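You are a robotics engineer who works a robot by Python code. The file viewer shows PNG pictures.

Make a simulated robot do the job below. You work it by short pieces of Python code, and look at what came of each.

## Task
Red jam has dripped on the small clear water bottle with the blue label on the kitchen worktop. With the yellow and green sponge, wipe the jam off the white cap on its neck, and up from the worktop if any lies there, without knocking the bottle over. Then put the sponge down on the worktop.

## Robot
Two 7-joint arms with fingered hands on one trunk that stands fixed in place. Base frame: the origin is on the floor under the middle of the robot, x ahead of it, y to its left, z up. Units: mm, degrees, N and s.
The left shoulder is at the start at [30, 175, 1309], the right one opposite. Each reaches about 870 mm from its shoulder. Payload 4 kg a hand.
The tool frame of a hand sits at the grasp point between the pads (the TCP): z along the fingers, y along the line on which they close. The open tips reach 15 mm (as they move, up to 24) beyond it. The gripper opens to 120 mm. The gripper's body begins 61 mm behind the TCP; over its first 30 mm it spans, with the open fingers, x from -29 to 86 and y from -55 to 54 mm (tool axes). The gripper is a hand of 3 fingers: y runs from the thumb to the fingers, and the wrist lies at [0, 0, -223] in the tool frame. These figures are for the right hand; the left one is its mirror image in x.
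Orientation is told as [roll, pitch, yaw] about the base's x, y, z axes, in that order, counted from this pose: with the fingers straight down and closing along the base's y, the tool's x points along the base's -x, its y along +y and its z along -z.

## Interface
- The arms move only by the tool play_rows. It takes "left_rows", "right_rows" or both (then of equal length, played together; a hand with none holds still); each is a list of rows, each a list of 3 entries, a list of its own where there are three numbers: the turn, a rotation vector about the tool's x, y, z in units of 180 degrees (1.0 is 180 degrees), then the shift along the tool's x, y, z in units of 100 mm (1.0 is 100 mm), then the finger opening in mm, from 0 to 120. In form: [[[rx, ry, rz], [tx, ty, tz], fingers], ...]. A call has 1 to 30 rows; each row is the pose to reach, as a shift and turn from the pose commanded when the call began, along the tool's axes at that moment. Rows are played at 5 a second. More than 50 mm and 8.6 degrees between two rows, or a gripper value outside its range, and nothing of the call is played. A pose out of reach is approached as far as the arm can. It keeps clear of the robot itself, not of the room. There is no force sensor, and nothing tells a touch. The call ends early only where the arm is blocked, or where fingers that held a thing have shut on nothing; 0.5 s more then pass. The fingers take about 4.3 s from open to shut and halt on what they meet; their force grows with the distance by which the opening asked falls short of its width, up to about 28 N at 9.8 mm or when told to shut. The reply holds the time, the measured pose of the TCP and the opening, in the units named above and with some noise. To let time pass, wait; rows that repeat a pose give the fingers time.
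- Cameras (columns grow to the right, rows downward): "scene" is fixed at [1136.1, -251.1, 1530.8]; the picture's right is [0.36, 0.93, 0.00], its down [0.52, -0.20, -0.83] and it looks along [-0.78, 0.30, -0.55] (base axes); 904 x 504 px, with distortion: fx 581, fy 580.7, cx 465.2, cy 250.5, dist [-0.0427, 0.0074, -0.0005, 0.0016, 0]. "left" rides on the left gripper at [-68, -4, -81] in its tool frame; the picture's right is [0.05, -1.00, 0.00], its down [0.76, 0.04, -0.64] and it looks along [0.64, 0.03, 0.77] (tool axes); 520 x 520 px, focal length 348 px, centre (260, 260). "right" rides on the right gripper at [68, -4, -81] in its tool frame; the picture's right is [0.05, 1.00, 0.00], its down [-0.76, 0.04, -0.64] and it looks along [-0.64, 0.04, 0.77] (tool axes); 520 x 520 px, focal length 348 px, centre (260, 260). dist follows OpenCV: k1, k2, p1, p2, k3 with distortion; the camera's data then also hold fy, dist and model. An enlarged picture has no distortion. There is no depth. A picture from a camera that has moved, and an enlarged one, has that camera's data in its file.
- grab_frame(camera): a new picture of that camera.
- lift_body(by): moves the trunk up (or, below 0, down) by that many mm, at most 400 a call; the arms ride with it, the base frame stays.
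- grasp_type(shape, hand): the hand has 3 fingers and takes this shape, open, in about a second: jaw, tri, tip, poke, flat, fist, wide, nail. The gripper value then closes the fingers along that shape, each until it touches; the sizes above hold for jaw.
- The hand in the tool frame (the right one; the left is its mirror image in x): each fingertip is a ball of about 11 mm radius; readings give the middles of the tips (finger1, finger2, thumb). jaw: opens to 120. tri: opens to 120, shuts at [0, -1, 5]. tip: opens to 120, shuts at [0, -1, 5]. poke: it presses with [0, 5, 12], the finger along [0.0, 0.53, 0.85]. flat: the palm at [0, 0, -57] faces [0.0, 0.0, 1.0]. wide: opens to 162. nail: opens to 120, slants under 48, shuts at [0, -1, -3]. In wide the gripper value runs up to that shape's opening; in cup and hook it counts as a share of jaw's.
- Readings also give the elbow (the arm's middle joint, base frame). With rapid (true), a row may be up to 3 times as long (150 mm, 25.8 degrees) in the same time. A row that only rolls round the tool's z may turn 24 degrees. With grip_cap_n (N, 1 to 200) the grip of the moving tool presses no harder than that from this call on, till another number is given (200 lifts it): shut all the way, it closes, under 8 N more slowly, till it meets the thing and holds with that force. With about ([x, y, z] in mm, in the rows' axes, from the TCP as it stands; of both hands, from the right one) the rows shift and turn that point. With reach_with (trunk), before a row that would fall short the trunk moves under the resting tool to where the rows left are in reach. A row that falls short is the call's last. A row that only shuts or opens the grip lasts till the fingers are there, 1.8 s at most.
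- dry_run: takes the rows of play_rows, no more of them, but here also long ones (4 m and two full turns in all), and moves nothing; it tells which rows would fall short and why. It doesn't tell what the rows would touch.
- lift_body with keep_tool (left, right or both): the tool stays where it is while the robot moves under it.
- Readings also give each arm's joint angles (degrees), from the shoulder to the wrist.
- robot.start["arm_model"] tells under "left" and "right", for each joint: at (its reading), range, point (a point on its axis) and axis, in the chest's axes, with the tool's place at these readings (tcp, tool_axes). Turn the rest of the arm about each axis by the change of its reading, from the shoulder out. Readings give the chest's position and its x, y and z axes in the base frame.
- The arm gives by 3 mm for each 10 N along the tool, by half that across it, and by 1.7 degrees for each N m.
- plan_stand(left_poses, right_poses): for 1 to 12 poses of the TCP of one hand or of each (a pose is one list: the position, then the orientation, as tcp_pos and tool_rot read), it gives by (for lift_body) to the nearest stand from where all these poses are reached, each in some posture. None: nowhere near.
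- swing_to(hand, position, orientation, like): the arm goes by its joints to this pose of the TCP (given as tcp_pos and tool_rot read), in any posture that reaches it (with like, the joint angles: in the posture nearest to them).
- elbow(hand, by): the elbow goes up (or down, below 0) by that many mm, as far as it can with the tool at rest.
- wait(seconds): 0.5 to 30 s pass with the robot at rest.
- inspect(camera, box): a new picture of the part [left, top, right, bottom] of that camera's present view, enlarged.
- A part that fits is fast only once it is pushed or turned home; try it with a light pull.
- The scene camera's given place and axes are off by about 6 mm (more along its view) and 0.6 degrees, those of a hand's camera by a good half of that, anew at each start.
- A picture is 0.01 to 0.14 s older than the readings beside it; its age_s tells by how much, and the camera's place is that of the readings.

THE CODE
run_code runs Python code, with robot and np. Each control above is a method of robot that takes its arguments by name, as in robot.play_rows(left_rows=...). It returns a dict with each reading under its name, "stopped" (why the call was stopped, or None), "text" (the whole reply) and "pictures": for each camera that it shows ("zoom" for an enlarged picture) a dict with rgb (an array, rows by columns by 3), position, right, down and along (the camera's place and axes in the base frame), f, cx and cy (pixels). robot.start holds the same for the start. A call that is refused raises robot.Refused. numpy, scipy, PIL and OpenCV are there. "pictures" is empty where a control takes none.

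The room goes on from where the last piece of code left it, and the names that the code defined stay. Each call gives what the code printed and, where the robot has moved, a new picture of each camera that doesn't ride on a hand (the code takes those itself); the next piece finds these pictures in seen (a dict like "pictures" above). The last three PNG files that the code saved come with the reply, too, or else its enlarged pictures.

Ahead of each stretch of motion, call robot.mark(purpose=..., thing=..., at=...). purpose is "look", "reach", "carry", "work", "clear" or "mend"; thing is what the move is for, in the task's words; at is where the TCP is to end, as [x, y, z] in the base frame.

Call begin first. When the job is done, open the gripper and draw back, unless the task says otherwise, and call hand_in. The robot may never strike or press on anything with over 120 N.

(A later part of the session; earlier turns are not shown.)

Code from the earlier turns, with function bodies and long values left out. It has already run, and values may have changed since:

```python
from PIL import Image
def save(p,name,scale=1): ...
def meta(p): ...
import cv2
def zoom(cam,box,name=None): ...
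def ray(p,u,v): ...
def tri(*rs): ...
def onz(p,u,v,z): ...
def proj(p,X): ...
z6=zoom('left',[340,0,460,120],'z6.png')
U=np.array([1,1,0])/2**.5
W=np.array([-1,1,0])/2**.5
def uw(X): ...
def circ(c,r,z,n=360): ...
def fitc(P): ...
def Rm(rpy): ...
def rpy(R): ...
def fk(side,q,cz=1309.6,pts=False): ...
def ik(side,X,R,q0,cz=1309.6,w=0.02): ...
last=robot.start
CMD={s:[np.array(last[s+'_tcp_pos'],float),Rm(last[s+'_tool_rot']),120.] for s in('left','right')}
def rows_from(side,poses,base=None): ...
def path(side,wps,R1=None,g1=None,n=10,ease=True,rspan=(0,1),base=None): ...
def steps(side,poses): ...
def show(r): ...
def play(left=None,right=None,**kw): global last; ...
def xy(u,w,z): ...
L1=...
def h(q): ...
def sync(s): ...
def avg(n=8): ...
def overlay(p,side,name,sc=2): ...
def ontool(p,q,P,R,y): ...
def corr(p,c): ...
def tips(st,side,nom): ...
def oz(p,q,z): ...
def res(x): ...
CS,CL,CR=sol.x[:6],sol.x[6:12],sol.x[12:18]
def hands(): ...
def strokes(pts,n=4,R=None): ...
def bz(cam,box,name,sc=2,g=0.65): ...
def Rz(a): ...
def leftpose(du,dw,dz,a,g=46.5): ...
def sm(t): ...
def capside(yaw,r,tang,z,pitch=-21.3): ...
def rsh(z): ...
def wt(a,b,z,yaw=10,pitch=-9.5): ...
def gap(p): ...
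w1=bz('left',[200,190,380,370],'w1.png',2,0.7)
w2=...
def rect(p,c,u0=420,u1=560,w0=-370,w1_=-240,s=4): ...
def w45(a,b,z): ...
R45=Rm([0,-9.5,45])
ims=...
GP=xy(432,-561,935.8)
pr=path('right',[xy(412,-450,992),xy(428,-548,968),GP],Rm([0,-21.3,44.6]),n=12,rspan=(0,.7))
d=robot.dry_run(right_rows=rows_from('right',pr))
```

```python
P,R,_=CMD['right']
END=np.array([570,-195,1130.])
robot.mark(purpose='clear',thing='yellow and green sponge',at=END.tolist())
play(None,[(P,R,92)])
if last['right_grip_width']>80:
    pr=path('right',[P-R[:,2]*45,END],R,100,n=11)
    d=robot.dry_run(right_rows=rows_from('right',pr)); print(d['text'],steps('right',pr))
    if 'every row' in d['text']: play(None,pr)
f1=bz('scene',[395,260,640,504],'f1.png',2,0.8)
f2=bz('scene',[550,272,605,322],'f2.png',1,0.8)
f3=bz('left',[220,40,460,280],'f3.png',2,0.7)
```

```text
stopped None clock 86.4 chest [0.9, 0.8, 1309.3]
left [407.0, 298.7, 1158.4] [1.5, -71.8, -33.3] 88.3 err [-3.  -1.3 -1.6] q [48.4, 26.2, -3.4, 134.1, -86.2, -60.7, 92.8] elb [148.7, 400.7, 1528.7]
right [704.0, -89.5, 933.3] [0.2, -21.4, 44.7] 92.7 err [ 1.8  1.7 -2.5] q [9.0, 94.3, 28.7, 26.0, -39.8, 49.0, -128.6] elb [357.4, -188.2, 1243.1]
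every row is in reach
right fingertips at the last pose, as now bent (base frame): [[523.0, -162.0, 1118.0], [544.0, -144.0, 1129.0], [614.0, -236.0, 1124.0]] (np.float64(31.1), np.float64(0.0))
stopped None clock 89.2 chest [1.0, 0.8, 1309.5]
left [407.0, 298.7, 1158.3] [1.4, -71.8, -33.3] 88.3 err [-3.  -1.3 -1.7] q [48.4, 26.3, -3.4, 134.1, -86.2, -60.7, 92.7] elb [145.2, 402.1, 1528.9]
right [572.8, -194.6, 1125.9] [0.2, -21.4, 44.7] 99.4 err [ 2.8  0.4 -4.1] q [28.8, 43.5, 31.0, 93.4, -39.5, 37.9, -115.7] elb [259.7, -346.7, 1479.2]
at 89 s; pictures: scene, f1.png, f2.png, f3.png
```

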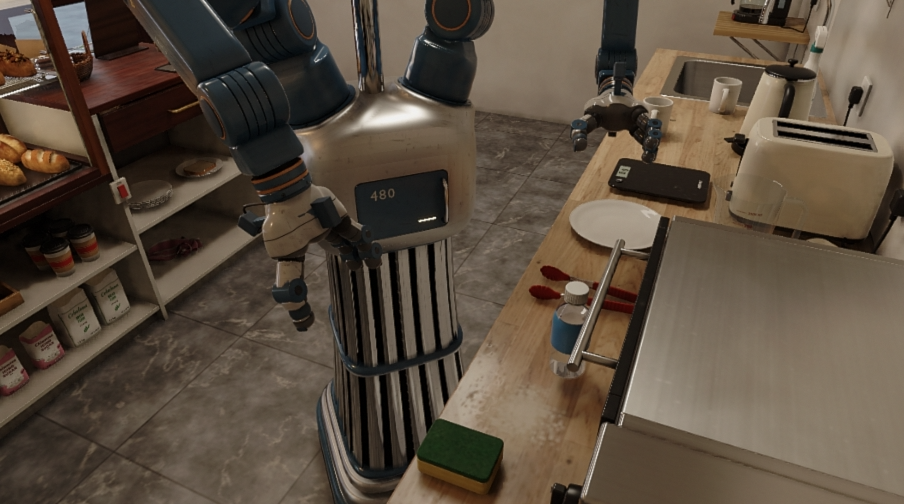

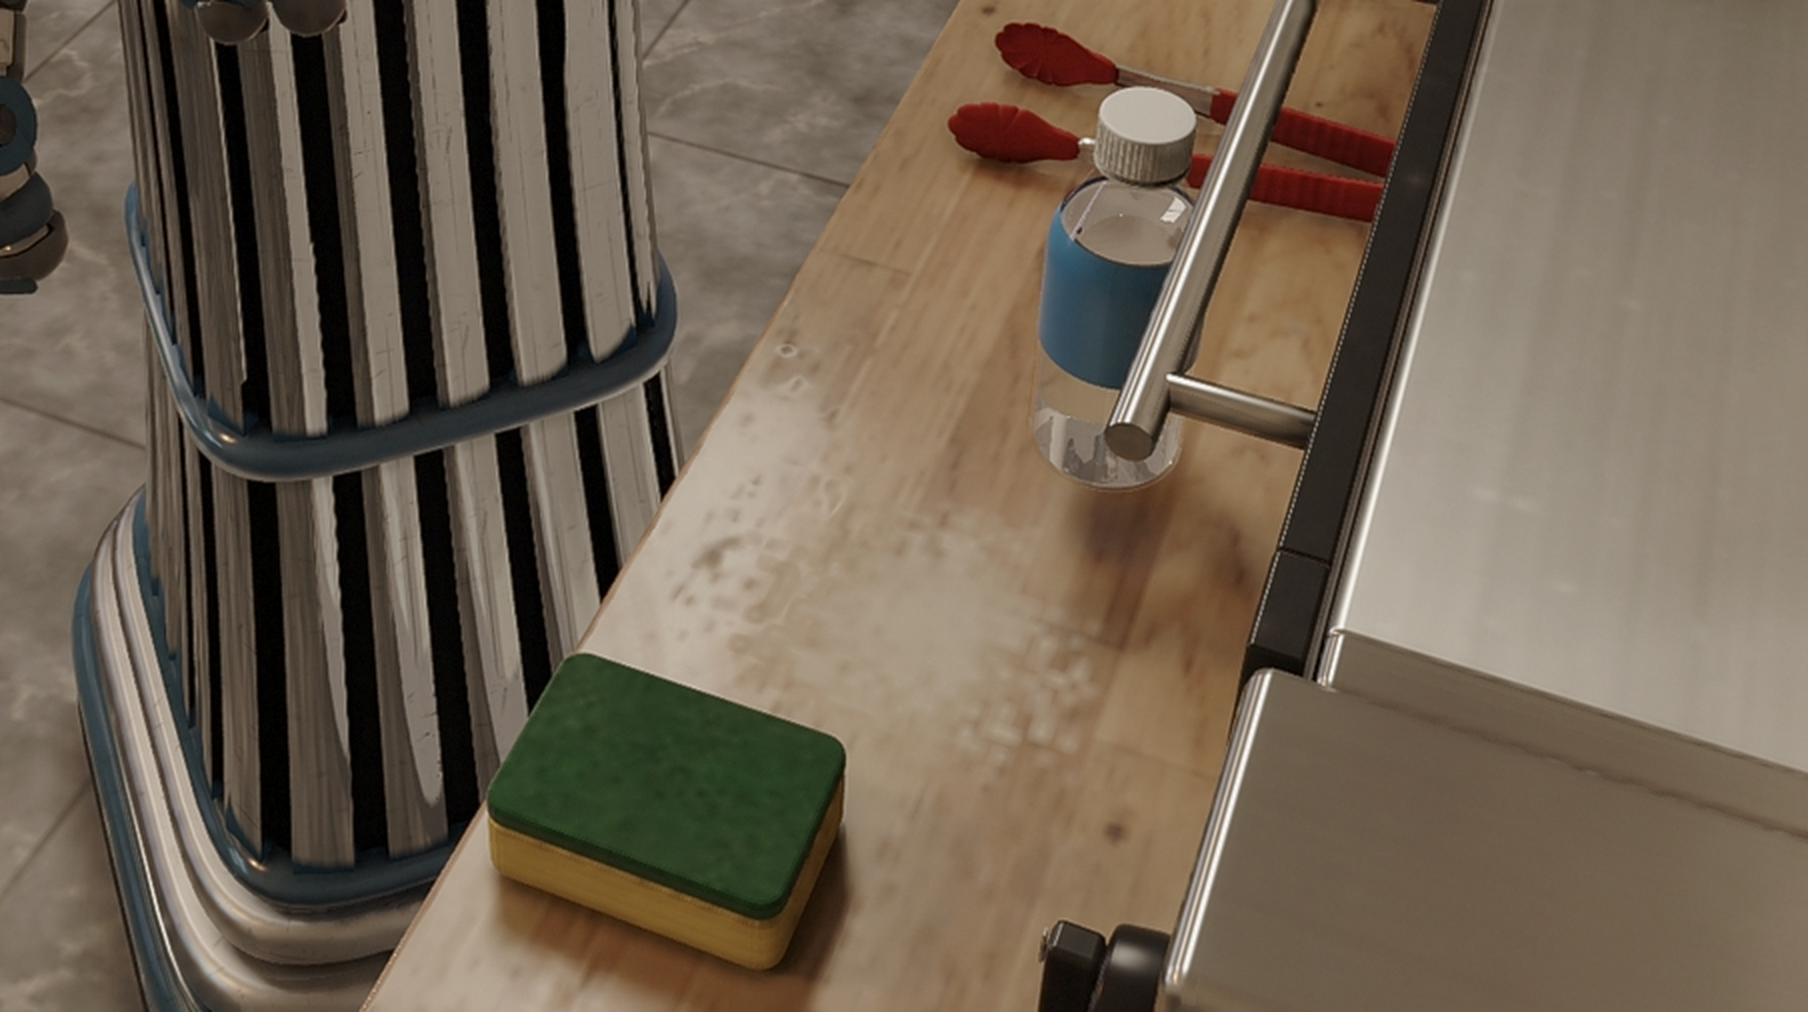

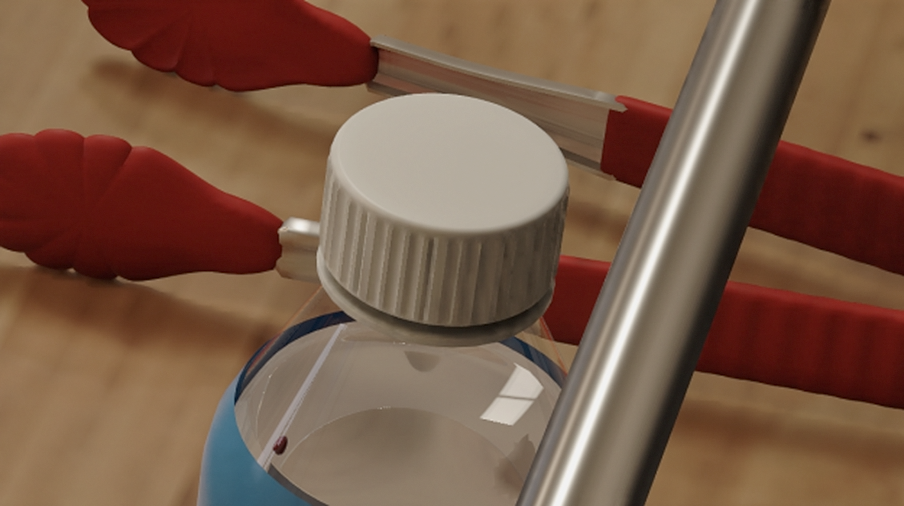

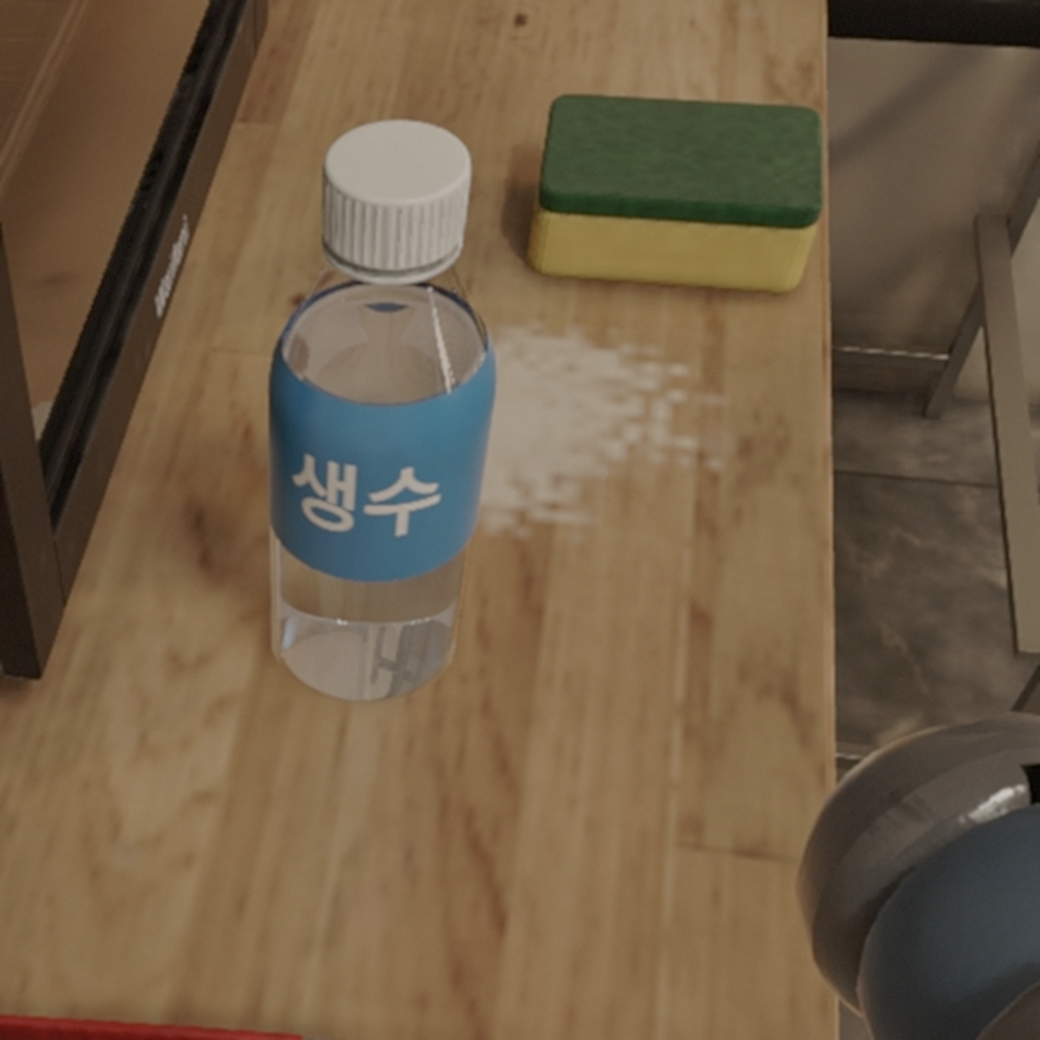

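Request:
hand_in()

```text
Handed in.
```

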